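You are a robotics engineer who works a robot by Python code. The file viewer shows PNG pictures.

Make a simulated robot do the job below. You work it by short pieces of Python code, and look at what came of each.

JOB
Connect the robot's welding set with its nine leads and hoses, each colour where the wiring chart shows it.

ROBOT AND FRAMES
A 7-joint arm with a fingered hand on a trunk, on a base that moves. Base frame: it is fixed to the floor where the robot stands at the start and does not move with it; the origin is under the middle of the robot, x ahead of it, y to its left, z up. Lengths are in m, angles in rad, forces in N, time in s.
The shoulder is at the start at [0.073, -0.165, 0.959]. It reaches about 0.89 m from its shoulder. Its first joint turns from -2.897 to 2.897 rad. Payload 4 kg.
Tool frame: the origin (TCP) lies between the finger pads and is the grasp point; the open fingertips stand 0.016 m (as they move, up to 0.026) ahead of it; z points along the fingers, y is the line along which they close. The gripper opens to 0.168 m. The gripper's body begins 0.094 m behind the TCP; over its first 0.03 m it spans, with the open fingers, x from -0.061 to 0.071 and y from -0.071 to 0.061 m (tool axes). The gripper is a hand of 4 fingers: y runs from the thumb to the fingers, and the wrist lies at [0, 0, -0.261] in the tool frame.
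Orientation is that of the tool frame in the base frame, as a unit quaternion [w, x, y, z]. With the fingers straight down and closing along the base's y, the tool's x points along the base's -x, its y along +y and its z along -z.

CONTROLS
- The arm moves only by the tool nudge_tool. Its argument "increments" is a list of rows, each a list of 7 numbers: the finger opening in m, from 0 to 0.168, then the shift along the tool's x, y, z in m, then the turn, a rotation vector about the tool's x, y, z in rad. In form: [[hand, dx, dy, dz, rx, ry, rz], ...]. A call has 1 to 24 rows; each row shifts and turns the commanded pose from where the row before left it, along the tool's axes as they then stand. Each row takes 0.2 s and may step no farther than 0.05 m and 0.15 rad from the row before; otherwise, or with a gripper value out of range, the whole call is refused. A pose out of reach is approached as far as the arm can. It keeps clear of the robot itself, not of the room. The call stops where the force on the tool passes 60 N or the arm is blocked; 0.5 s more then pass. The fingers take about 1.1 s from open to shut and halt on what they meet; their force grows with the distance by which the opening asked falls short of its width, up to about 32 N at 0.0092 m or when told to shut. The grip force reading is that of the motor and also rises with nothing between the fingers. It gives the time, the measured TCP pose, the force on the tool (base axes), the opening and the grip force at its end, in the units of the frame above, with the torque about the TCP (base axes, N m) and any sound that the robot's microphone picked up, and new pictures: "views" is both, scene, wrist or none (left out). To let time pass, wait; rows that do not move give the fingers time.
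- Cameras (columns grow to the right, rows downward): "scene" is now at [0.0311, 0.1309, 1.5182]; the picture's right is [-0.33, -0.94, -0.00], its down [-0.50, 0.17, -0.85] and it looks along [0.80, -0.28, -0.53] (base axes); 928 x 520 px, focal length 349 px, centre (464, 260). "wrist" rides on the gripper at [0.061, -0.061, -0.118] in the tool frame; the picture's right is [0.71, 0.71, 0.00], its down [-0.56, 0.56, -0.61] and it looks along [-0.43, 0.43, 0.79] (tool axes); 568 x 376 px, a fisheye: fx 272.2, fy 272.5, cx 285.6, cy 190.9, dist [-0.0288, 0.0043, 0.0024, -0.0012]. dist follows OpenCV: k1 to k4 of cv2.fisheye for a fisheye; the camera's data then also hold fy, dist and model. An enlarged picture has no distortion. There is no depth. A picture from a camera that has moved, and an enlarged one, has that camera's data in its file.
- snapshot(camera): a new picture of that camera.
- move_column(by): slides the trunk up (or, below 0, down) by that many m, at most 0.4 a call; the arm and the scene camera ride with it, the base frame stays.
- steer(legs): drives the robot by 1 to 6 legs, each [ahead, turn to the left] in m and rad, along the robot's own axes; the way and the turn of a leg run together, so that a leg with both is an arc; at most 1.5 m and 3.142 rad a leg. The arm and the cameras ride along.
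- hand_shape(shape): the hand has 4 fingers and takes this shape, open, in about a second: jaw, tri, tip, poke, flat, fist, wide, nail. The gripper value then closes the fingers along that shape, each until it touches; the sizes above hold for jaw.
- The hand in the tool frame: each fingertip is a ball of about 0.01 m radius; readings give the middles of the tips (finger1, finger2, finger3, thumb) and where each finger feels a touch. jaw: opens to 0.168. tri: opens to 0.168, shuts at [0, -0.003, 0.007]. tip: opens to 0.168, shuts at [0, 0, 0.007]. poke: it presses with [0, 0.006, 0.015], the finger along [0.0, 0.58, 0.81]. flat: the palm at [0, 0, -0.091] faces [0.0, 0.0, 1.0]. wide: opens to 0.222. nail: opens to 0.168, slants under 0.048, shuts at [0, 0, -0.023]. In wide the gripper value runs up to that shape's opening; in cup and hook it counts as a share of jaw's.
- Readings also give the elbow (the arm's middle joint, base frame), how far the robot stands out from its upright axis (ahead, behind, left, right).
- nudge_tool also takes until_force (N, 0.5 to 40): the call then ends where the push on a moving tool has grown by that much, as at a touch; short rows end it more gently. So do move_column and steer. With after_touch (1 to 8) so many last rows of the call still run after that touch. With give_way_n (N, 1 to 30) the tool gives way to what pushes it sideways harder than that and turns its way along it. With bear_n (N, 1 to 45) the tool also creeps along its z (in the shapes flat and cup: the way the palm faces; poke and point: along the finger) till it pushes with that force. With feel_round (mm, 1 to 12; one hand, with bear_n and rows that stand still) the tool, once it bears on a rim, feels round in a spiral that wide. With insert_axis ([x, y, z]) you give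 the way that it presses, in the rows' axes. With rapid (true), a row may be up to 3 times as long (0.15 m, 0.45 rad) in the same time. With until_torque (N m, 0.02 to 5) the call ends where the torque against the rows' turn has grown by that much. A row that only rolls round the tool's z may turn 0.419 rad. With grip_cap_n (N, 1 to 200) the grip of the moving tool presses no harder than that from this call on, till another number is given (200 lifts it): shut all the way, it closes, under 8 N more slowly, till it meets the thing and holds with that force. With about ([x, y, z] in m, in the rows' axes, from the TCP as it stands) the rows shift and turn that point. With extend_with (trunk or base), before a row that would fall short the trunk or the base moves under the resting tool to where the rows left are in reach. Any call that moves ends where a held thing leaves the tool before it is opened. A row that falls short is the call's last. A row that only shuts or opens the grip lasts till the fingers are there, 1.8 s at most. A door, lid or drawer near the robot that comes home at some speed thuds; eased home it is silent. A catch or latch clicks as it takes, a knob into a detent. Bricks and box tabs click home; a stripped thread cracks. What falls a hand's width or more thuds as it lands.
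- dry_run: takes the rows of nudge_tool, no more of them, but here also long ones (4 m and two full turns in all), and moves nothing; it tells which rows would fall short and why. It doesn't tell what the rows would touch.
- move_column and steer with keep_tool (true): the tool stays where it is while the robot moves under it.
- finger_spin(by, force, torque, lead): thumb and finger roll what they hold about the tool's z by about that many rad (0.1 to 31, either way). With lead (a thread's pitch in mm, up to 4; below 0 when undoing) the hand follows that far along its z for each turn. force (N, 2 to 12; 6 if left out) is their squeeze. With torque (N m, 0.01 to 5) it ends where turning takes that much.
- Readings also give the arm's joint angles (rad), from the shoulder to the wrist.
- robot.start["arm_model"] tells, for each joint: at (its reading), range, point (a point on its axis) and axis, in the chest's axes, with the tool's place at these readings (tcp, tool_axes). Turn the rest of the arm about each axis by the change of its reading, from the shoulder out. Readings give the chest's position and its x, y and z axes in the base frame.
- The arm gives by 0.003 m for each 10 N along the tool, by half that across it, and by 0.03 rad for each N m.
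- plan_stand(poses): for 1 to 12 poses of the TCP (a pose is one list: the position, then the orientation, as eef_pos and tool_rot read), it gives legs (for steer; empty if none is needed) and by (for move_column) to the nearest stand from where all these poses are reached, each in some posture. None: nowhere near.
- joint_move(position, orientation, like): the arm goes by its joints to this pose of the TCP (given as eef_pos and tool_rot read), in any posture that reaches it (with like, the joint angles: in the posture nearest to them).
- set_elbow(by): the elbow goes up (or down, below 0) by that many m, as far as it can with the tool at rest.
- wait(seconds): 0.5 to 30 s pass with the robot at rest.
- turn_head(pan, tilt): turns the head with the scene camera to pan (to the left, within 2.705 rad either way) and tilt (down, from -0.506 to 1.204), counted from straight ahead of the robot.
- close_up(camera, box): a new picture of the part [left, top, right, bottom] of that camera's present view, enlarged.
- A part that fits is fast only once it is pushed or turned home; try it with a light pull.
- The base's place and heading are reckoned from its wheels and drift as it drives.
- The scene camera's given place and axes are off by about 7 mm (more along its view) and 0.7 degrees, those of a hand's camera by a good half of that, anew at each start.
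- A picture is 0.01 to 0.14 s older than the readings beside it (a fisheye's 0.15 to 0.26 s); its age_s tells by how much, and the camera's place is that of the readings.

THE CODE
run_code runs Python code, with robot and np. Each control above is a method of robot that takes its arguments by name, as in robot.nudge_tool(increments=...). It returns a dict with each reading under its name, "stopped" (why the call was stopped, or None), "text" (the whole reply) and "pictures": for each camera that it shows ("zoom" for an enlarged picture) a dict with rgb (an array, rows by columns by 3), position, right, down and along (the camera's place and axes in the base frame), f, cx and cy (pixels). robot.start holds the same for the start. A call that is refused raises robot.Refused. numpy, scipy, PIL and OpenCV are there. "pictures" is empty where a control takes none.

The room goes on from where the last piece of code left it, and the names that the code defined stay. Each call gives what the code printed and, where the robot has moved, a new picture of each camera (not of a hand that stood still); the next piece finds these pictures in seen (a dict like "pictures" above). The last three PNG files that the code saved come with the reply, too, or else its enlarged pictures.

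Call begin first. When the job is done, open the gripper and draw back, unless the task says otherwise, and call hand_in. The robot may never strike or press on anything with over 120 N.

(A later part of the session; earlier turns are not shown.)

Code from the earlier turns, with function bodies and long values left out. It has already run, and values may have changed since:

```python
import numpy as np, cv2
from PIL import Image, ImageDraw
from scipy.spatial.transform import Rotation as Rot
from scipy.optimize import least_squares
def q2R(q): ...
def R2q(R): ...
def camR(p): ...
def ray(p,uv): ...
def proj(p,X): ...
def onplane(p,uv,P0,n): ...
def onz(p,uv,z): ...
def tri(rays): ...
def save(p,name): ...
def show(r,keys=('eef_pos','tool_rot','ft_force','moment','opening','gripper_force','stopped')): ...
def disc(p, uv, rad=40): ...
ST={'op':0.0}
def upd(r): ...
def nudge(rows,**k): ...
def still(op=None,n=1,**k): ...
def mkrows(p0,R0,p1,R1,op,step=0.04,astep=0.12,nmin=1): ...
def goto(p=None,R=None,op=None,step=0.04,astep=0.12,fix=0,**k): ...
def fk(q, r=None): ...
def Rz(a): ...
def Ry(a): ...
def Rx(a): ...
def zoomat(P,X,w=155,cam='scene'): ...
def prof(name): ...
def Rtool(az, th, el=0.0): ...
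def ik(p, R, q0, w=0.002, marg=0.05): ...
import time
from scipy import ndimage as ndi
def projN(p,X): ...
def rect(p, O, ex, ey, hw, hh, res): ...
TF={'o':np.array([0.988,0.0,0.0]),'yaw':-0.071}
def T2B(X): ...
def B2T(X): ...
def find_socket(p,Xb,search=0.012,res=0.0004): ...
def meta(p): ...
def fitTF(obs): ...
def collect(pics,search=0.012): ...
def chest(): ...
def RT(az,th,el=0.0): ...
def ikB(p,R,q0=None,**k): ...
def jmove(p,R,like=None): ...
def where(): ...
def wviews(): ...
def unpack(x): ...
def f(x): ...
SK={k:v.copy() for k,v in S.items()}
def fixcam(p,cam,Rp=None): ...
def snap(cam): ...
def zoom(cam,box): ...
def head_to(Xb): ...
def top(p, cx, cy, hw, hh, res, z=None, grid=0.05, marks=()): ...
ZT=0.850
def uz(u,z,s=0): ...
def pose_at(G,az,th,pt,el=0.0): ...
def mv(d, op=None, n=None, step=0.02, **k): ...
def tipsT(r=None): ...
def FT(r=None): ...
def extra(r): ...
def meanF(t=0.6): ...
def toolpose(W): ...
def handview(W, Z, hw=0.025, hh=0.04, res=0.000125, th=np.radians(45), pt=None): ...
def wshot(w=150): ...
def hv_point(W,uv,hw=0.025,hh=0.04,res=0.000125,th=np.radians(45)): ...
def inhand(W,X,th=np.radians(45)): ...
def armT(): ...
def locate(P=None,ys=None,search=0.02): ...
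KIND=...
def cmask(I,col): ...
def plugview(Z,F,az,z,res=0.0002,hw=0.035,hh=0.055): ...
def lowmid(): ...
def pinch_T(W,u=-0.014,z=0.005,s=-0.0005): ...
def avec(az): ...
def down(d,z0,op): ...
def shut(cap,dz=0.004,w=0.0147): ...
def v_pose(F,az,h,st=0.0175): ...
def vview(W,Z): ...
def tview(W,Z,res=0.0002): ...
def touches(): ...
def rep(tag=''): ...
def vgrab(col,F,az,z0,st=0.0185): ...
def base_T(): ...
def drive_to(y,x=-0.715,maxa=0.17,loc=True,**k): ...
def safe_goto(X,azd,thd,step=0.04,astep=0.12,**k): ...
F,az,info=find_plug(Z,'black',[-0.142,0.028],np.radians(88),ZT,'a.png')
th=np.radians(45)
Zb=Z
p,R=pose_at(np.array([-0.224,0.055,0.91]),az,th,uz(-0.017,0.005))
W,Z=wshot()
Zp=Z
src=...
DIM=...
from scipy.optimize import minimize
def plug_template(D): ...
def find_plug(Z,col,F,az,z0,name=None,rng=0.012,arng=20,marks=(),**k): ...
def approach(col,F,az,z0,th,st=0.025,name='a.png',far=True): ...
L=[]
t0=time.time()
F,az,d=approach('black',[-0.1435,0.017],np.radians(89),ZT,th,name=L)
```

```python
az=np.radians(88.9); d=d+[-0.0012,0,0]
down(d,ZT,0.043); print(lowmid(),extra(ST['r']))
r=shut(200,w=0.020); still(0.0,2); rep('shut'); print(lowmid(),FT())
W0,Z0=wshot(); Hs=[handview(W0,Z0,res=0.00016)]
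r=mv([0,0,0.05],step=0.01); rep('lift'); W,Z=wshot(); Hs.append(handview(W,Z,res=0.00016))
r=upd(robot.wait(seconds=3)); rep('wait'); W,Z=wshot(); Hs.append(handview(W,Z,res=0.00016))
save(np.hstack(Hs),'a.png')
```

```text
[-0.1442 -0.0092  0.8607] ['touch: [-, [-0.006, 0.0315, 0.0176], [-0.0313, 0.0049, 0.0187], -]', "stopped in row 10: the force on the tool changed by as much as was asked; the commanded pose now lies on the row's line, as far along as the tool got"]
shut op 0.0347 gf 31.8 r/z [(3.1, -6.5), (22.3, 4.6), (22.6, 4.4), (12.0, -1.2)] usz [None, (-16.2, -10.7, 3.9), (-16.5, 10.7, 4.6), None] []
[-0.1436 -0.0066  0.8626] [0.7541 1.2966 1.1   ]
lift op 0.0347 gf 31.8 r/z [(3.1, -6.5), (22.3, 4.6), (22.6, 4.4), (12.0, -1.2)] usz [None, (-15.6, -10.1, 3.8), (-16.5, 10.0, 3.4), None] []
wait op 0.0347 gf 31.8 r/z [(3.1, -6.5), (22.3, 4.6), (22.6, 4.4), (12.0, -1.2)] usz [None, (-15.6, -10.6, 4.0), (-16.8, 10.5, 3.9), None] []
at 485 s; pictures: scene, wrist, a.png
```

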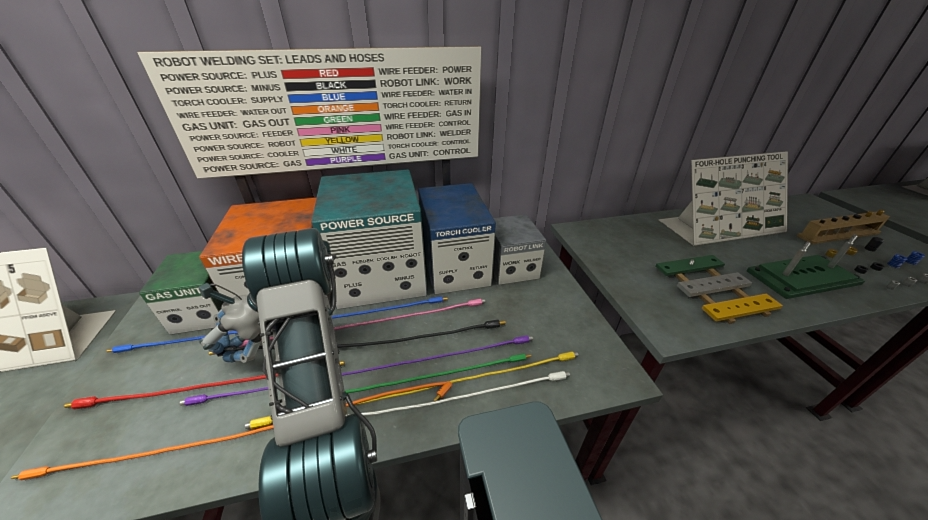

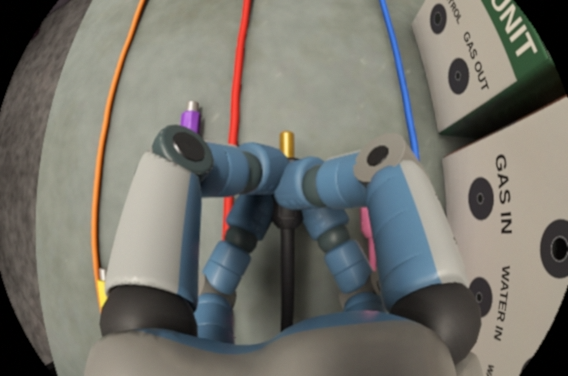

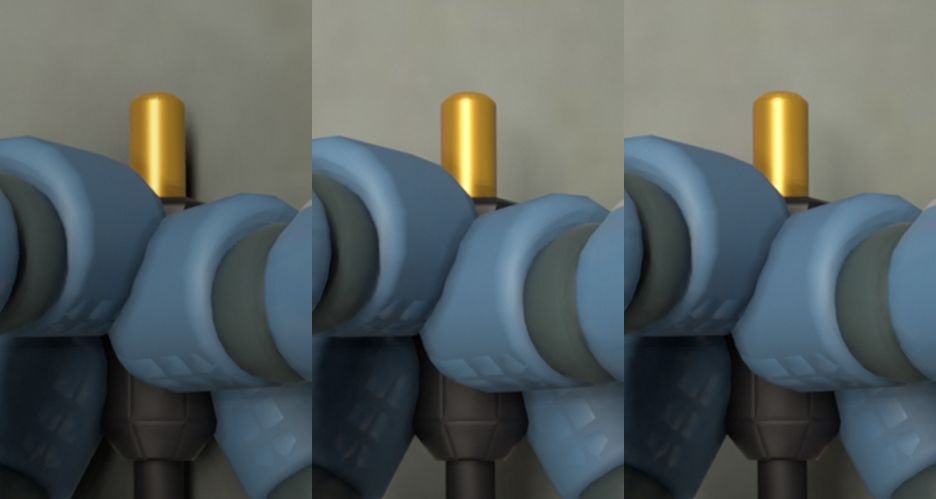

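```python
src = r'''
def hand_axes(W,th=np.radians(45)):
    p,R=toolpose(W); M=Rtool(0,th).T; return p,R@M[:,0],R@M[:,1],R@M[:,2]
def find_pin(W,Z,col,h,guess=None,out=None,th=np.radians(45)):
    # pin in the plane that lies h over the TCP (hand axes a,s,up); gives tip a,s, yaw, scale
    D=DIM[KIND[col]]; p,a,s,up=hand_axes(W,th); res=0.0001; hw,hh=0.02,0.025; a0=0.028
    I=rect(Z,p+up*h+a*a0,-s,-a,hw,hh,res)
    lab=cv2.cvtColor(I,cv2.COLOR_RGB2LAB).astype(np.float32); lab[...,0]*=0.5; lab[...,1:]*=1.5
    pd=D['pd']/2; Ln=min(D['pin']-0.003,0.012); rc=0.0018
    T=[(-x,sg*pd,0,1) for x in np.linspace(0.0025,Ln,10) for sg in(-1,1)]+[(0,y*(pd-rc),1,0) for y in np.linspace(-1,1,7)]+[(-rc*0.33,sg*(pd-rc*0.33),0.707,sg*0.707) for sg in(-1,1) for _ in (0,1)]
    T=np.array(T)
    def mk(sig):
        L=cv2.GaussianBlur(lab,(0,0),sig); gy,gx=np.gradient(L,axis=(0,1)); return (gx*gx).sum(2),(gx*gy).sum(2),(gy*gy).sum(2)
    def tr(X):
        c,s_=np.cos(X[:,2:3]),np.sin(X[:,2:3]); x,y=T[:,0]*X[:,3:4],T[:,1]*X[:,3:4]
        return (hw-(X[:,1:2]+s_*x+c*y))/res-.5,(hh-(X[:,0:1]-a0+c*x-s_*y))/res-.5,-(s_*T[:,2]+c*T[:,3]),-(c*T[:,2]-s_*T[:,3])
    def score(X,G,cap):
        u,v,nu,nv=tr(np.atleast_2d(X)); g=[ndi.map_coordinates(A,[v,u],order=1) for A in G]
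        return np.tanh(np.sqrt(np.maximum(g[0]*nu*nu+2*g[1]*nu*nv+g[2]*nv*nv,0))/cap).mean(1)
    g0=guess if guess is not None else (0.017+D['pin'],0,0,1)
    gr=np.array(np.meshgrid(g0[0]+np.arange(-0.006,0.0061,0.0005),g0[1]+np.arange(-0.009,0.0091,0.0005),g0[2]+np.radians(np.arange(-16,17,4.)),[1.0])).reshape(4,-1).T
    G=mk(3.5); x=gr[score(gr,G,2.5).argmax()]; G=mk(1.8); S=np.array([0.0005,0.0005,0.05,0.03])
    o=minimize(lambda y:-score(y*S,G,7.)[0],x/S,method='Nelder-Mead',options=dict(initial_simplex=x/S+np.r_[np.zeros((1,4)),np.eye(4)*0.6],xatol=0.02,fatol=1e-4)); x=o.x*S
    if out is not None:
        im=Image.fromarray(I); dr=ImageDraw.Draw(im); u,v,_,_=tr(x[None])
        for uu,vv in zip(u[0],v[0]): dr.ellipse([uu-1,vv-1,uu+1,vv+1],fill=(0,255,255))
        out.append(np.array(im)[:400])
    return x,-o.fun
def pinstr(x): return 'a %.1f s %.1f yaw %.1f sc %.3f'%(x[0]*1000,x[1]*1000,np.degrees(x[2]),x[3])
def held(): 
    t=ST['r'].get('touch'); return bool(t) and t[1] is not None and t[2] is not None
'''
open('h17.py','w').write(src); exec(src)
p_,a_,s_,u_=hand_axes(W0); hP=(0.860-p_[2]-a_[2]*0.035)/u_[2]; print(hP,a_)
L=[]; x0,sc=find_pin(W0,Z0,'black',hP,out=L); print(pinstr(x0),sc)
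for X,a_,t_ in (([-0.17,-0.05,1.03],70,65),([-0.2,-0.2,1.06],35,70),([-0.15,-0.37,1.02],5,60),([-0.085,-0.422,0.925],0,45)):
    r=safe_goto(X,a_,t_,step=0.025,astep=0.08)
    if r is None: break
    rep(X); W,Z=wshot(); x,sc=find_pin(W,Z,'black',hP,x0,out=L); print('   ',pinstr(x),sc)
    if not held(): break
where(); save(np.hstack(L)[::2,::2],'a.png'); P=head_to(T2B([-0.15,-0.42,0.88]))
```

```text
-0.01651324984647523 [0.1315 0.9913 0.0018]
a 36.5 s 0.0 yaw 1.3 sc 0.997 0.7216595423513363
[-0.17, -0.05, 1.03] op 0.0347 gf 32.1 r/z [(3.1, -6.5), (22.3, 4.6), (22.6, 4.4), (12.0, -1.2)] usz [None, (-15.3, -10.5, 4.0), (-16.6, 10.4, 3.4), None] []
    a 36.7 s 0.3 yaw 1.0 sc 0.993 0.7565401213039075
[-0.2, -0.2, 1.06] op 0.0347 gf 31.3 r/z [(3.1, -6.5), (22.3, 4.6), (22.6, 4.4), (12.0, -1.2)] usz [None, (-16.0, -10.2, 3.7), (-16.0, 10.2, 3.6), None] []
    a 36.9 s 0.3 yaw 0.9 sc 0.994 0.772080292817709
goto residual 0.0041 0.003 []
[-0.15, -0.37, 1.02] op 0.0347 gf 31.8 r/z [(3.1, -6.5), (22.3, 4.6), (22.6, 4.4), (12.0, -1.2)] usz [None, (-15.1, -10.0, 4.5), (-16.4, 10.3, 4.0), None] []
    a 36.8 s 0.5 yaw 1.0 sc 0.995 0.7540422792786727
[-0.085, -0.422, 0.925] op 0.0347 gf 32.5 r/z [(3.1, -6.5), (22.3, 4.6), (22.6, 4.4), (12.0, -1.2)] usz [None, (-15.8, -9.7, 3.8), (-15.4, 10.5, 3.7), None] []
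    a 36.7 s 0.1 yaw 1.3 sc 0.983 0.7916999927897284
tcp T [-0.0856 -0.4245  0.928 ] zaxis [ 0.707 -0.002 -0.708] q [1.042, 1.3, 0.576, 1.824, -0.515, 0.103, 1.817] F [0.2 1.  0. ] op 0.0347 32.5 chestT [-0.716 -0.325  1.093]
at 503 s; pictures: scene, wrist, a.png
```

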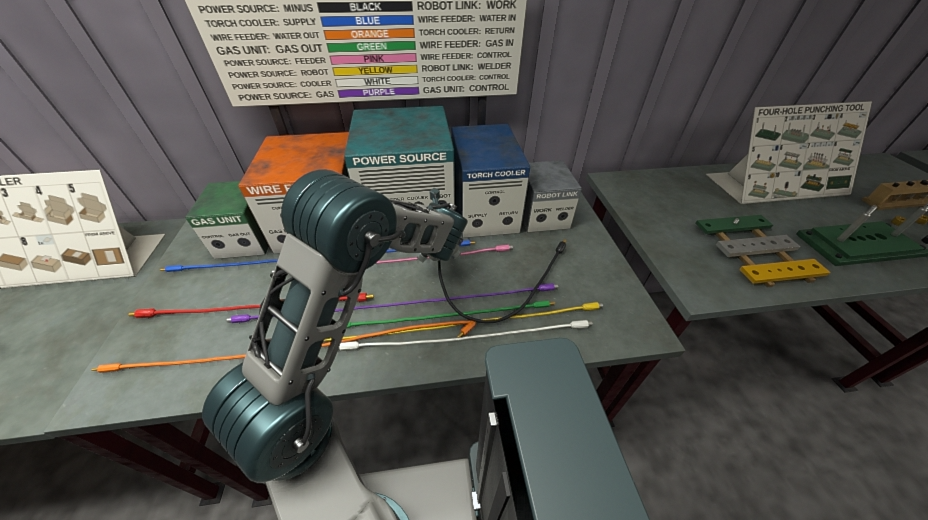

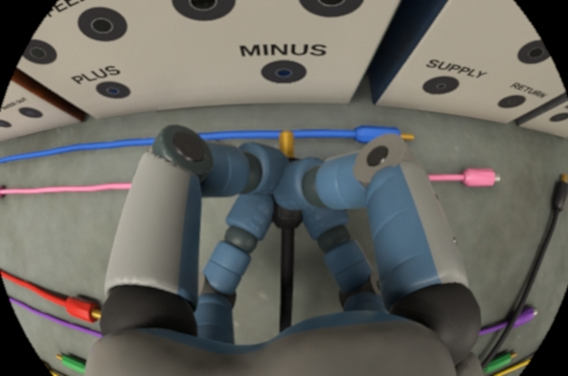

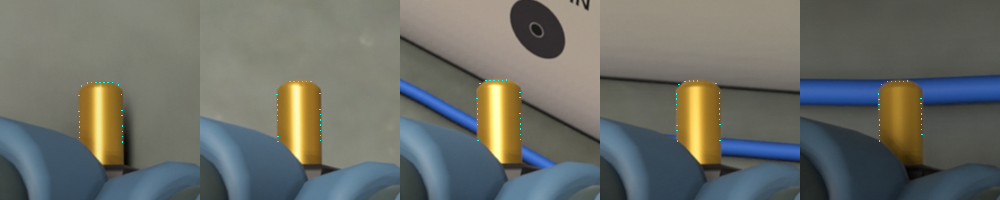

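```python
src = r'''
def shifted(p,dp,dR,c):
    q=dict(p); R=dR@camR(p); q['position']=c+dp+dR@(p['position']-c); q['right'],q['down'],q['along']=R.T; q['Rp']=dR@p['Rp']; return q
USED=set()
def wfix(extra_zoom=True,verbose=True):
    W=snap('wrist'); Z=zoom('wrist',[287-75,165-50-25,287+75,165+50-25]); pics=[W,Z]
    if extra_zoom: pics.append(zoom('wrist',[287-130,0,287+130,172]))
    ob=[]
    for Q in pics:
        for k in SK:
            if k in USED or np.linalg.norm(T2B(SK[k])-W['position'])>0.33: continue
            f=find_socket(Q,T2B(SK[k]),search=0.009)
            if f and abs(f['rad']-0.0162)<0.001: ob.append((Q,k,ray(Q,f['uv'])[1],0.00025 if Q is W else 0.00015))
    c=W['position']
    def f(x):
        dR=Rot.from_rotvec(x[3:]).as_matrix()
        return np.concatenate([np.cross(T2B(SK[k])-c-x[:3],dR@d)/sg for Q,k,d,sg in ob]+[x[:3]/0.001,x[3:]/0.004])
    s=least_squares(f,np.zeros(6),x_scale=0.001,loss='soft_l1',f_scale=2); dR=Rot.from_rotvec(s.x[3:]).as_matrix()
    if verbose: print('wfix',sorted({k for _,k,_,_ in ob}),'dp',(Rz(-TF['yaw'])@s.x[:3]*1000).round(1),'dr',(s.x[3:]*1000).round(1),'res',round(float(np.sqrt((s.fun[:-6]**2).mean())),2) if ob else None)
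    return shifted(W,s.x[:3],dR,c),shifted(Z,s.x[:3],dR,c),{k for _,k,_,_ in ob}
def tip_of(W,x,h,pitch=0.0):
    p,a,s,up=hand_axes(W); tip=p+a*x[0]+s*x[1]+up*h
    ax=(a*np.cos(x[2])+s*np.sin(x[2]))*np.cos(pitch)+up*np.sin(pitch)
    return B2T(tip),Rz(-TF['yaw'])@ax
def rot_about(tipT,dRT,newtipT,op=None,**k):
    # turn the hand by dRT (table axes) about the tip and bring the tip to newtipT
    Rt=Rz(TF['yaw']); dR=Rt@dRT@Rt.T; tb=T2B(tipT)
    p=T2B(newtipT)+dR@(ST['p']-tb); R=dR@ST['R']
    rows=mkrows(ST['p'],ST['R'],p,R,ST['op'],0.015,0.06); return nudge(rows+[[ST['op'],0,0,0,0,0,0]]*2,**k)
def align(col,sock,H,gap,out=None,turn=True):
    W,Z,ks=wfix(); x,sc=find_pin(W,Z,col,H['h'],H['x'],out=out); H['x']=x
    tip,ax=tip_of(W,x,H['h'],H.get('pitch',0)); err=SK[sock]-[gap,0,0]-tip
    print(' pin',pinstr(x),'sc',round(sc,2),'tip-sock mm',((tip-SK[sock])*1000).round(1),'axis',ax.round(3),'seen' if sock in ks else 'NOT SEEN')
    rv=np.cross(ax,[1,0,0]) if turn else np.zeros(3)
    if np.linalg.norm(rv)<0.012: rv=np.zeros(3)
    return tip,err,Rot.from_rotvec(rv).as_matrix(),W,Z
def faceview(Z,sock,res=0.00015):
    Rt=Rz(TF['yaw']); I=rect(Z,T2B(SK[sock])-[0,0,0.008],-Rt[:,1],[0,0,-1],0.025,0.03,res); return I
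'''
open('h18.py','w').write(src); exec(src)
H=dict(h=hP,x=x0); L=[]
for gap in (0.015,0.006):
    tip,err,dR,W,Z=align('black','PS_MINUS',H,gap,L); r=rot_about(tip,dR,tip+err); print(extra(r)[1:],FT())
tip,err,dR,W,Z=align('black','PS_MINUS',H,0.006,L); save(Z,'a.png')
```

```text
wfix ['PS_COOLER', 'PS_FEEDER', 'PS_GAS', 'PS_MINUS', 'PS_PLUS', 'PS_ROBOT', 'TC_CONTROL', 'TC_RETURN', 'TC_SUPPLY'] dp [ 0.8 -0.1  0.3] dr [ 1.3 -4.2  0.5] res 0.27
 pin a 36.9 s 0.2 yaw 1.0 sc 0.985 sc 0.8 tip-sock mm [-48.1  -1.4   8.7] axis [1.    0.012 0.004] seen
['touch: [-, [-0.0041, 0.0176, 0.0043], [-0.0192, 0.0048, 0.0041], -]'] [ 0.   0.  -0.2]
wfix ['PS_COOLER', 'PS_FEEDER', 'PS_GAS', 'PS_MINUS', 'PS_PLUS', 'PS_ROBOT', 'TC_CONTROL', 'TC_RETURN', 'TC_SUPPLY', 'WF_WATEROUT'] dp [-0.1 -0.4 -0.9] dr [ 2.  -2.8  1.4] res 0.39
 pin a 36.9 s 0.3 yaw 1.0 sc 1.001 sc 0.71 tip-sock mm [-14.9   0.   -0.2] axis [1.    0.002 0.003] seen
['touch: [-, [-0.0039, 0.0179, 0.0041], [-0.0187, 0.0034, 0.0046], -]'] [ 0.1404  0.5199 -0.7   ]
wfix ['PS_COOLER', 'PS_FEEDER', 'PS_GAS', 'PS_MINUS', 'PS_PLUS', 'PS_ROBOT', 'TC_CONTROL', 'TC_RETURN', 'TC_SUPPLY', 'WF_WATEROUT'] dp [0.3 0.6 0.3] dr [ 1.1 -3.7  0.4] res 0.33
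 pin a 36.8 s 0.2 yaw 0.9 sc 0.998 sc 0.68 tip-sock mm [-6.2 -0.1 -0.2] axis [1.    0.002 0.004] seen
at 512 s; pictures: scene, wrist, a.png
```

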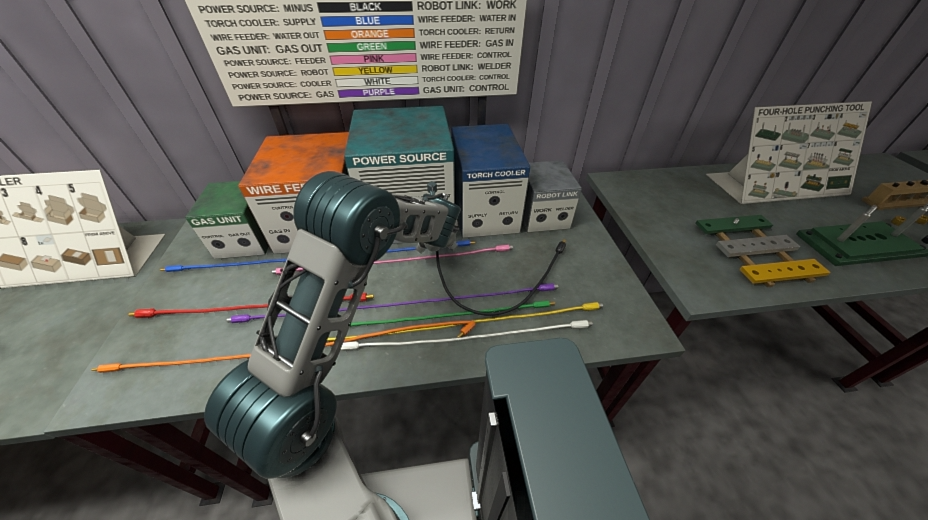

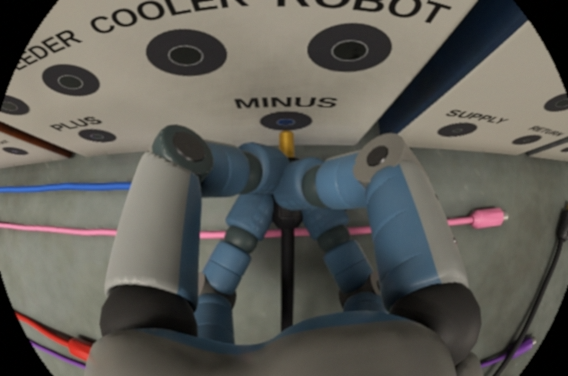

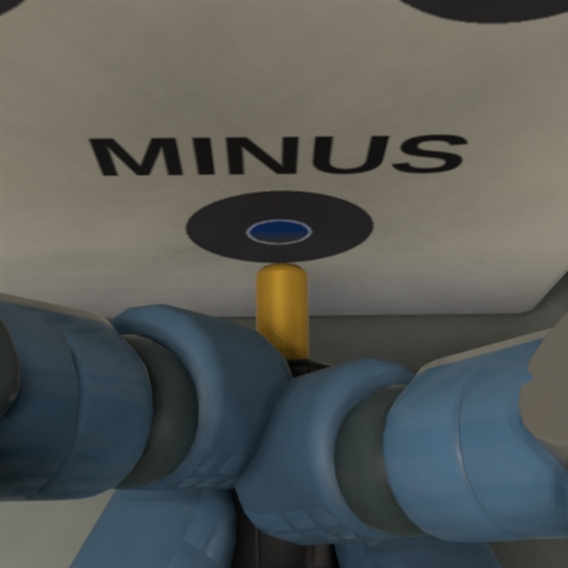

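```python
pS=ST['p'].copy(); tipS=tip.copy()
def depth(): return (B2T(ST['p'])-B2T(pS))+tipS-SK[sock]
sock='PS_MINUS'
mv([0,0.0005,0.0002],n=1)
r=mv([0.024,0,0],n=24,until_force=6); rep('push'); print(depth()*1000,meanF())
W,Z=wshot(); save(Z,'a.png'); x,sc=find_pin(W,Z,'black',H['h'],H['x']); print(pinstr(x),sc)
```

```text
push op 0.0347 gf 32.2 r/z [(3.1, -6.5), (22.3, 4.6), (22.6, 4.4), (12.0, -1.2)] usz [None, (-16.3, -10.3, 4.2), (-16.5, 10.3, 4.1), None] ["stopped in row 17: the force on the tool changed by as much as was asked; the commanded pose now lies on the row's line, as far along as the tool got"]
[6.0986 1.2251 0.8416] [-0.9864  0.7704  0.51  ]
a 31.1 s 0.6 yaw 2.0 sc 1.016 0.5227219699579453
at 520 s; pictures: scene, wrist, a.png
```

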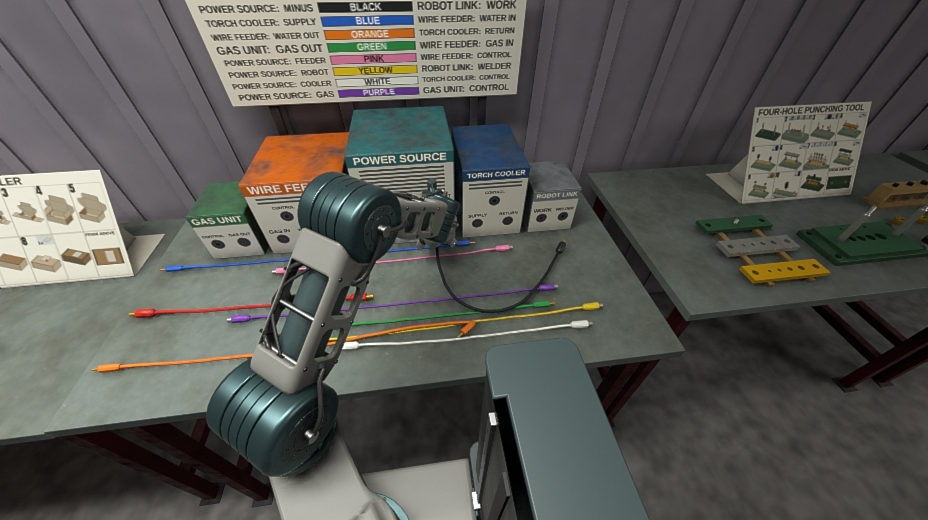

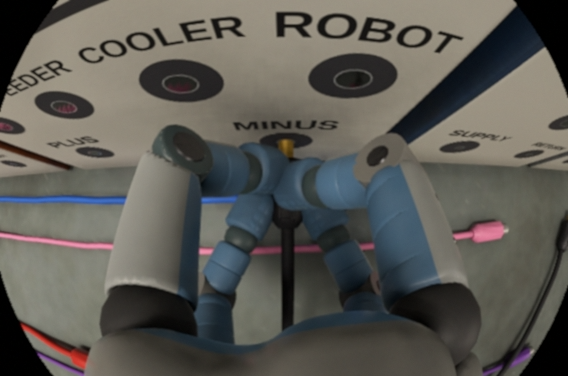

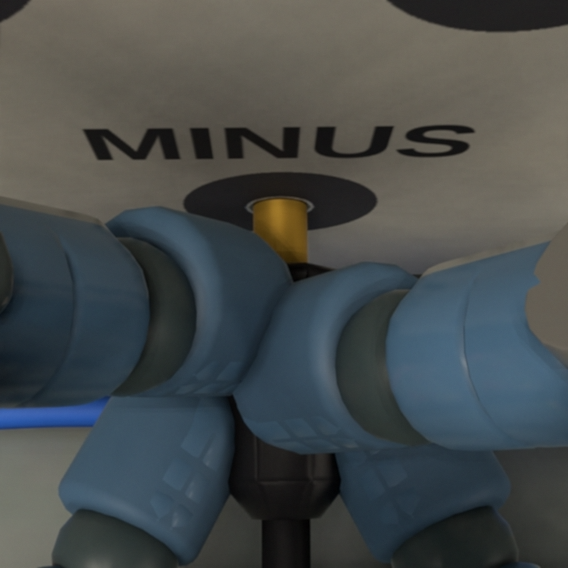

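```python
for i in range(12):
    r=mv([0.002,0,0],n=2); ex=[l for l in extra(r) if not l.startswith('touch')]; F_=meanF(0.5); dd=depth()*1000; print(dd.round(1),F_.round(1),ex,ST['r']['fingertips'][1])
    if F_[0]<-20 or dd[0]>19.5: break
rep(); W,Z=wshot(); save(Z,'a.png')
```

```text
[6.2 0.9 0.7] [-4.6  1.1  0.6] [] [0.0006, 0.0223, 0.0046]
[ 9.3 -0.3  0.3] [-4.7  1.4  0.7] [] [0.0006, 0.0223, 0.0046]
[10.6  0.   0. ] [-5.3  1.   1.7] [] [0.0006, 0.0223, 0.0046]
[11.2  1.   0.4] [-7.1  1.4  1.5] [] [0.0006, 0.0223, 0.0046]
[11.4 -0.3  0. ] [-9.2  1.3  3. ] [] [0.0006, 0.0223, 0.0046]
[11.7 -0.3  0. ] [-11.1   1.3   3.3] [] [0.0006, 0.0223, 0.0046]
[13.6 -0.3  0.4] [-14.8   2.5   3.7] [] [0.0006, 0.0223, 0.0046]
[13.5 -0.7  0.8] [-16.5   3.    2.3] [] [0.0006, 0.0223, 0.0046]
[17.3 -0.9  0.6] [-13.7   3.    2.3] ['heard: snap'] [0.0006, 0.0223, 0.0046]
[17.7 -0.8  0.7] [-17.1   2.3   2.2] [] [0.0006, 0.0223, 0.0046]
[18.8 -0.4  0.9] [-19.4   3.4   3.9] [] [0.0006, 0.0223, 0.0046]
[19.1 -0.4  1.2] [-23.6   3.4   3.8] [] [0.0006, 0.0223, 0.0046]
 op 0.0348 gf 32.5 r/z [(2.2, -5.8), (22.3, 4.6), (22.6, 4.4), (12.0, -1.2)] usz [None, (-15.6, -9.9, 4.1), (-16.5, 10.5, 4.4), None] []
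at 541 s; pictures: scene, wrist, a.png
```

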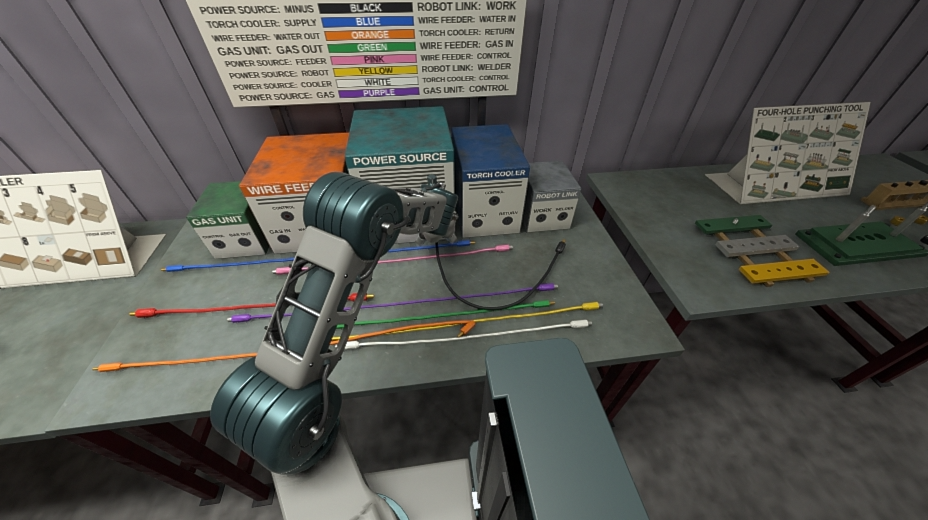

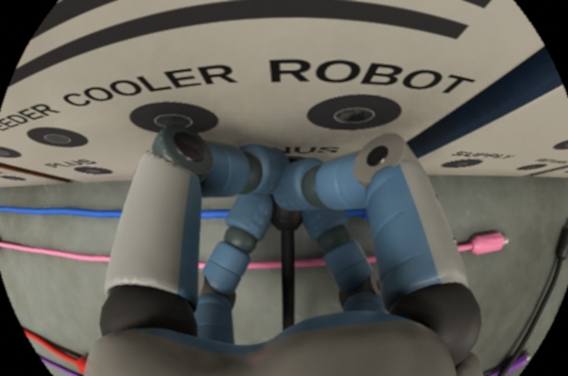

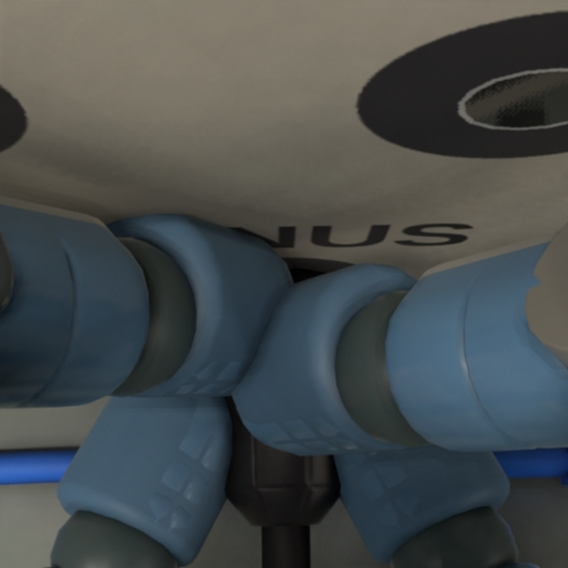

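```python
for i in range(8):
    F_=meanF(0.5); print((depth()*1000).round(1),F_.round(1))
    if F_[0]>3: break
    mv([max(-0.005,min(-0.001,(F_[0]-4)/2500)),-0.0003*np.sign(-F_[1])*(abs(F_[1])>2),0.0005*np.sign(F_[2])*(abs(F_[2])>2)],n=2)
mv([0.001,0,0],n=1)
r=still(0.0,3,grip_cap_n=2); rep('cap'); print(meanF(0.5))
for i in range(3):
    r=mv([-0.004,0,0],n=2); rep(); print((depth()*1000).round(1),meanF(0.5))
r=mv([-0.008,0,0.002],op=0.042,n=2); r=still(n=2); rep('open'); print(meanF(0.5))
r=mv([-0.04,0,0.03],n=3); W,Z=wshot(); save(Z,'a.png')
```

```text
[19.1 -0.4  1.2] [-23.2   3.2   3.5]
[18.9 -0.3  1.2] [-15.7   3.2   1.6]
[18.3 -0.2  1.3] [-4.8  2.6  1.4]
[18.1  0.   1.8] [1.9 0.3 3. ]
[18.   0.   1.9] [ 4.6 -0.4  1. ]
cap op 0.0358 gf 2.3 r/z [(16.7, 2.1), (24.0, 5.4), (24.6, 6.0), (17.3, 1.8)] usz [(18.1, -10.6, 11.2), (-16.8, -9.8, 4.8), (-17.7, 10.2, 4.9), (20.2, 11.7, 8.2)] []
[-8.7922  0.278   0.08  ]
 op 0.0363 gf 1.7 r/z [(22.9, 3.8), (26.1, 6.8), (27.2, 5.6), (21.7, 4.5)] usz [(20.3, -11.5, 15.6), (-18.7, -9.3, 6.4), (-19.0, 10.3, 6.1), (19.4, 10.9, 14.8)] []
[11.6 -0.7  0.6] [-4.8146 -0.4135  0.32  ]
 op 0.0373 gf 2.1 r/z [(25.1, 5.7), (26.1, 6.8), (27.2, 5.6), (25.1, 4.8)] usz [(21.8, -14.0, 16.4), (-16.8, -10.0, 7.3), (-17.8, 10.5, 6.7), (22.4, 13.2, 16.4)] []
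[ 9. -0.  1.] [-2.6997 -0.2461 -0.39  ]
 op 0.0352 gf 1.8 r/z [(24.2, 5.5), (26.1, 6.8), (26.5, 6.6), (24.5, 6.1)] usz [None, (-16.7, -10.2, 7.7), (-16.3, 10.0, 6.3), (22.6, 13.5, 16.9)] ['stopped in row 2: the held thing left the tool; the commanded pose is now the measured one']
[8.3 1.  1.6] [-1.426   0.0543 -0.46  ]
open op 0.0416 gf 0.0 r/z [(30.2, 7.1), (29.8, 7.1), (30.4, 6.8), (31.3, 7.2)] usz [] []
[ 0.0649  0.2191 -0.17  ]
at 559 s; pictures: scene, wrist, a.png
```

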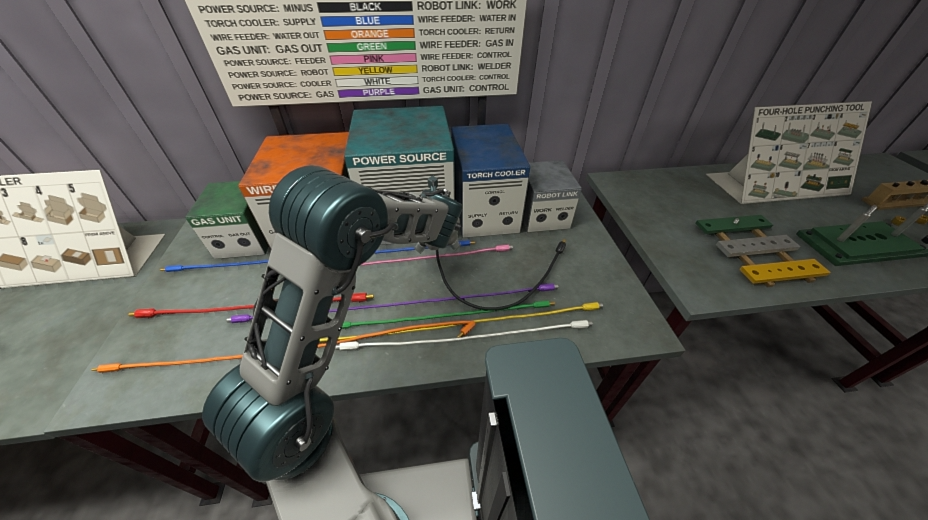

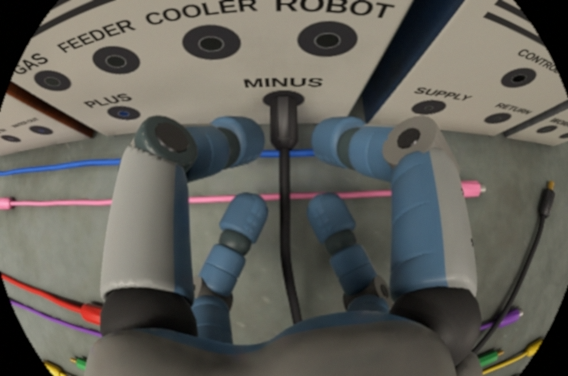

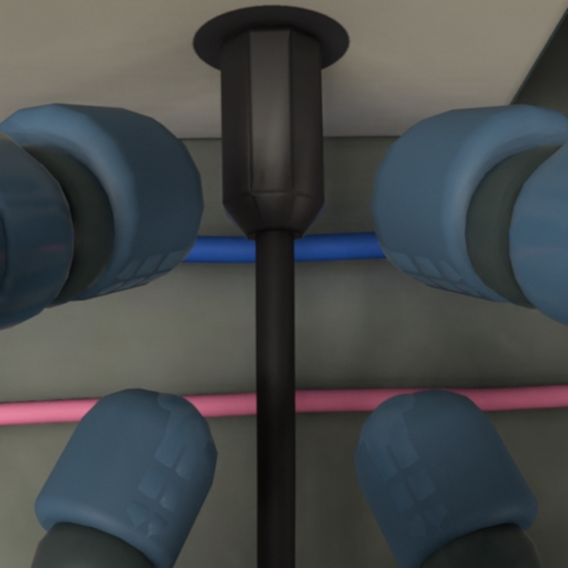

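```python
USED.add('PS_MINUS')
r=safe_goto([-0.2,-0.35,1.08],0,45)
P=drive_to(-0.72)
P=head_to(T2B([-0.15,-0.65,0.87])); where()
save(top(P,-0.2,-0.55,0.45,0.27,0.0008),'a.png')
```

```text
locate: too few 1
tcp T [-0.2011 -0.7565  1.0815] zaxis [ 0.705  0.001 -0.709] q [0.904, 1.602, -0.075, 2.117, -0.686, 0.459, 1.939] F [-0.2 -0.2 -0.8] op 0.0416 0.0 chestT [-0.716 -0.727  1.092]
at 566 s; pictures: scene, wrist, a.png
```

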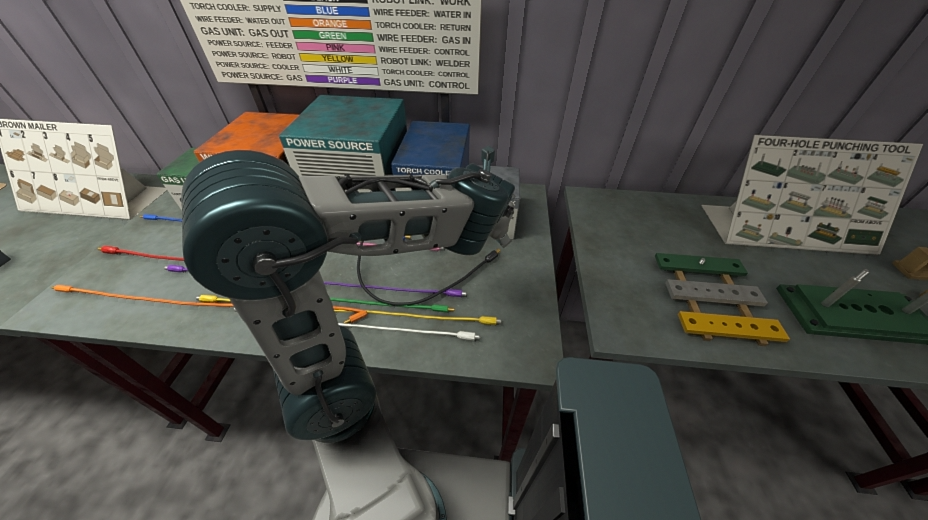

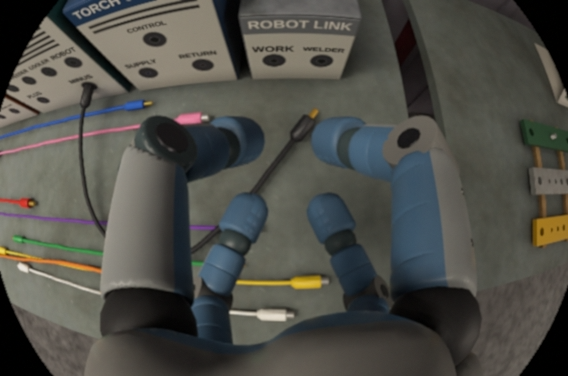

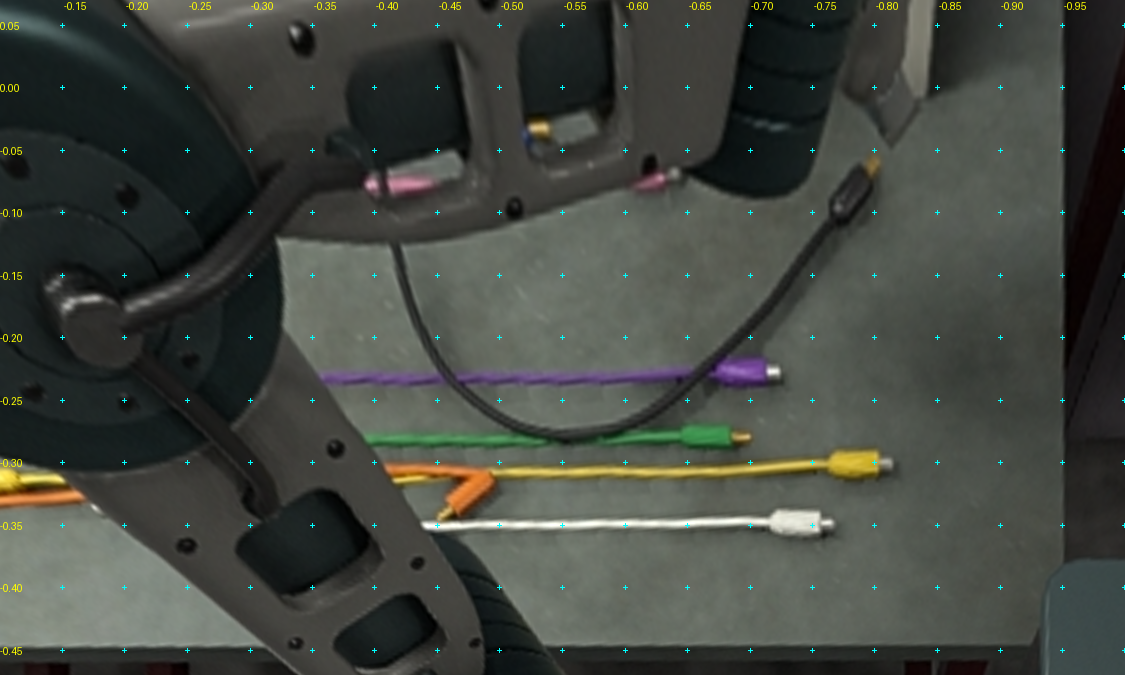

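```python
src = r'''
def wlocate(search=0.025):
    W=snap('wrist'); pics=[W,zoom('wrist',[287-130,0,287+130,172]),zoom('wrist',[40,0,300,172]),zoom('wrist',[270,0,530,172])]
    old=dict(TF); ob=[o for o in collect(pics,search) if o[1] not in USED]
    if len({k for _,k,_ in ob})<3: print('wlocate: too few',len(ob)); return W
    e=fitTF(ob); ob=[o for o in collect(pics,0.008) if o[1] not in USED]; e=fitTF(ob)
    print('wlocate',len(ob),len({k for _,k,_ in ob}),'rms',round(e,5),'shift',(TF['o']-old['o']).round(4),round(TF['yaw']-old['yaw'],4),'base',base_T())
    return W
'''
open('h19.py','w').write(src); exec(src)
W=wlocate()
L=[]; Z=zoomat(W,T2B([-0.08,-0.79,0.86]),100,'wrist')
F,az,info=find_plug(Z,'black',[-0.068,-0.795],np.radians(-38),ZT,L,rng=0.015); print(F,np.degrees(az),info)
F,az,d=approach('black',F,az,ZT,th,st=0.027,name=L); where()
save(np.hstack(L),'a.png')
```

```text
wlocate 29 12 rms 0.00048 shift [-0.0023 -0.0006  0.    ] 0.001 base (array([-0.7142, -0.725 ]), np.float64(1.5670133331992506))
[-0.0715 -0.7887  0.86  ] -37.6480221214711 {'score': np.float64(0.46)}
far [-0.0705 -0.7893  0.86  ] -45.8 {'score': np.float64(0.54)}
near [-0.0721 -0.7898  0.86  ] -36.6 {'score': np.float64(0.59)} d [-0.004  -0.0031 -0.029 ]
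tcp T [-0.0834 -0.7775  0.9043] zaxis [ 0.495 -0.506 -0.707] q [0.709, 1.045, 0.679, 1.733, 0.415, 0.04, 2.805] F [ 0.9 -0.1  0.9] op 0.0516 0.2 chestT [-0.714 -0.726  1.093]
at 569 s; pictures: scene, wrist, a.png
```

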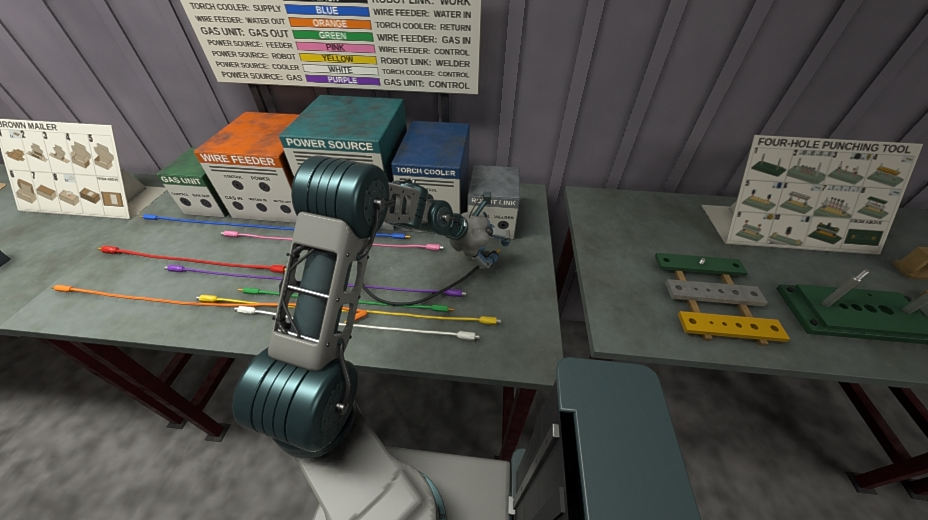

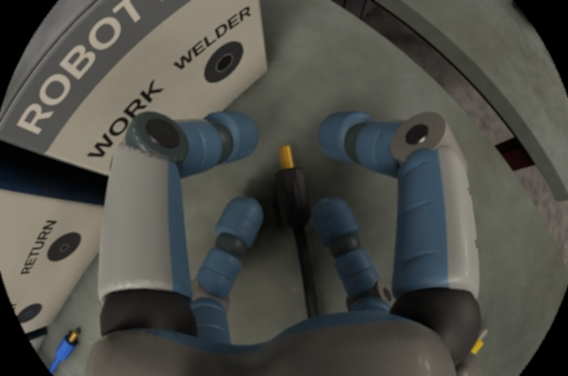

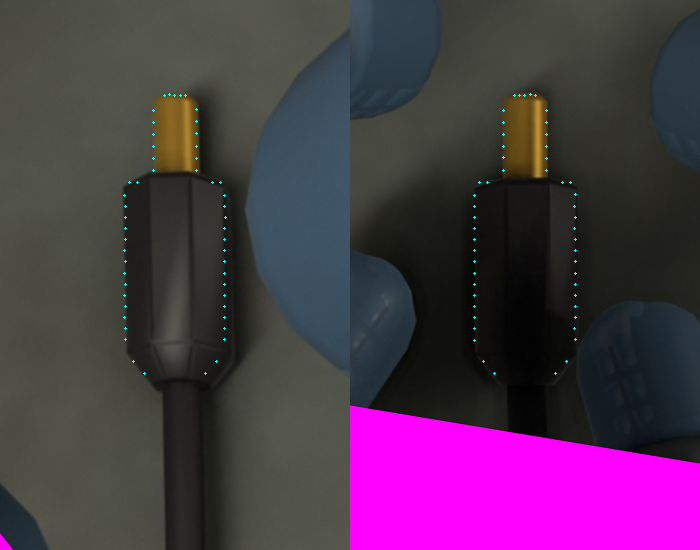

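```python
src = r'''
def hand_az():
    z=Rz(-TF['yaw'])@ST['R']@Rtool(0,np.radians(45)).T[:,0]; return np.arctan2(z[1],z[0])
def angd(a,b): return (a-b+np.pi)%(2*np.pi)-np.pi
def grab(col,d,z0=None,th=np.radians(45),cap=200):
    z0=ZT if z0 is None else z0; D=DIM[KIND[col]]
    down(d,z0,D['w']*1.42+0.0145)
    r=shut(cap,w=D['w']); still(0.0,2); rep('shut'); lm=lowmid(); 
    W0,Z0=wshot(); p_,a_,s_,u_=hand_axes(W0)
    h=(z0+D['w']/2-p_[2]-a_[2]*0.035)/u_[2]; L=[]
    x,sc=find_pin(W0,Z0,col,h,out=L); print('tips h',round(lm[2]-z0,4),'h',round(h,4),pinstr(x),round(sc,2),'F',FT().round(1))
    return dict(h=h,x=x,x0=x.copy(),col=col,L=L)
def check(H,tag=''):
    rep(tag); W,Z=wshot(); x,sc=find_pin(W,Z,H['col'],H['h'],H['x'],out=H['L']); H['x']=x; print('     ',pinstr(x),round(sc,2)); return held()
def carry(H,way,step=0.025,astep=0.08):
    for X,a_,t_ in way:
        r=safe_goto(X,a_,t_,step=step,astep=astep)
        if r is None: return False
        if not check(H,str(X)): print('LOST'); return False
    return True
def lineup(H,sock,gaps=(0.015,0.006)):
    for gap in gaps:
        tip,err,dR,W,Z=align(H['col'],sock,H,gap,H['L']); r=rot_about(tip,dR,tip+err)
    tip,err,dR,W,Z=align(H['col'],sock,H,gaps[-1],H['L']); H.update(tip=tip,pS=ST['p'].copy(),sock=sock,Z=Z); return err
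def depth(H): return ((B2T(ST['p'])-B2T(H['pS']))+H['tip']-SK[H['sock']])*1000
def strip(H,name,big=None):
    a=np.hstack(H['L'][-6:])[::2,::2]
    if big is not None:
        b=big['rgb']; w=max(a.shape[1],b.shape[1]); pad=lambda x:np.pad(x,((0,0),(0,w-x.shape[1]),(0,0)))
        a=np.vstack([pad(a),pad(b[60:420])])
    save(a,name)
'''
open('h20.py','w').write(src); exec(src)
L=[]; F,az,d=approach('black',F,np.radians(-36.3),ZT,th,st=0.027,name=L,far=False); save(L[0],'b.png')
assert abs(angd(az,hand_az()))<0.05
H=grab('black',d)
mv([0,0,0.04],step=0.01); check(H,'lift')
if carry(H,[([-0.085,-0.745,0.925],0,45)]):
    err=lineup(H,'RL_WORK'); strip(H,'a.png',H['Z'])
```

```text
near [-0.0712 -0.7891  0.86  ] -36.8 {'score': np.float64(0.56)} d [ 0.0015 -0.0008 -0.0299]
shut op 0.0351 gf 31.9 r/z [(3.1, -6.0), (22.1, 3.8), (23.2, 3.7), (11.5, -1.7)] usz [None, (-15.7, -9.5, 2.7), (-15.8, 10.6, 4.0), None] []
tips h 0.013 h -0.0167 a 38.0 s 0.5 yaw 1.2 sc 1.022 0.6 F [-0.3 -0.3  1.3]
lift op 0.0351 gf 32.2 r/z [(3.1, -6.0), (22.1, 3.8), (23.2, 3.7), (11.5, -1.7)] usz [None, (-16.3, -10.5, 4.0), (-16.3, 10.7, 3.7), None] []
      a 38.0 s 0.6 yaw 1.1 sc 1.006 0.59
[-0.085, -0.745, 0.925] op 0.0351 gf 32.2 r/z [(3.1, -6.0), (22.1, 3.8), (23.2, 3.7), (11.5, -1.7)] usz [None, (-15.1, -10.3, 3.4), (-15.8, 10.0, 3.7), None] []
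      a 38.0 s 0.3 yaw 1.0 sc 1.011 0.6
wfix ['RL_WELDER', 'RL_WORK', 'TC_CONTROL', 'TC_RETURN', 'TC_SUPPLY'] dp [-0.5  0.4 -0.4] dr [ 1.6 -1.1  0.5] res 0.37
 pin a 38.1 s 0.4 yaw 1.0 sc 1.010 sc 0.6 tip-sock mm [-46.7  -5.4   4.1] axis [ 1.     0.018 -0.003] seen
wfix ['RL_WELDER', 'RL_WORK', 'TC_CONTROL', 'TC_RETURN', 'TC_SUPPLY'] dp [-0.5  1.   0.9] dr [ 3.2 -1.2  1. ] res 0.41
 pin a 37.8 s 0.4 yaw 1.1 sc 1.021 sc 0.63 tip-sock mm [-15.9   0.3   0.1] axis [ 1.     0.003 -0.002] seen
wfix ['RL_WELDER', 'RL_WORK', 'TC_CONTROL', 'TC_RETURN', 'TC_SUPPLY'] dp [-1.   0.3 -0.6] dr [ 1.3 -0.6 -0.1] res 0.32
 pin a 38.2 s 0.4 yaw 1.1 sc 1.012 sc 0.65 tip-sock mm [-5.  -0.5  0.2] axis [ 1.     0.003 -0.005] seen
at 595 s; pictures: scene, wrist, b.png, a.png
```

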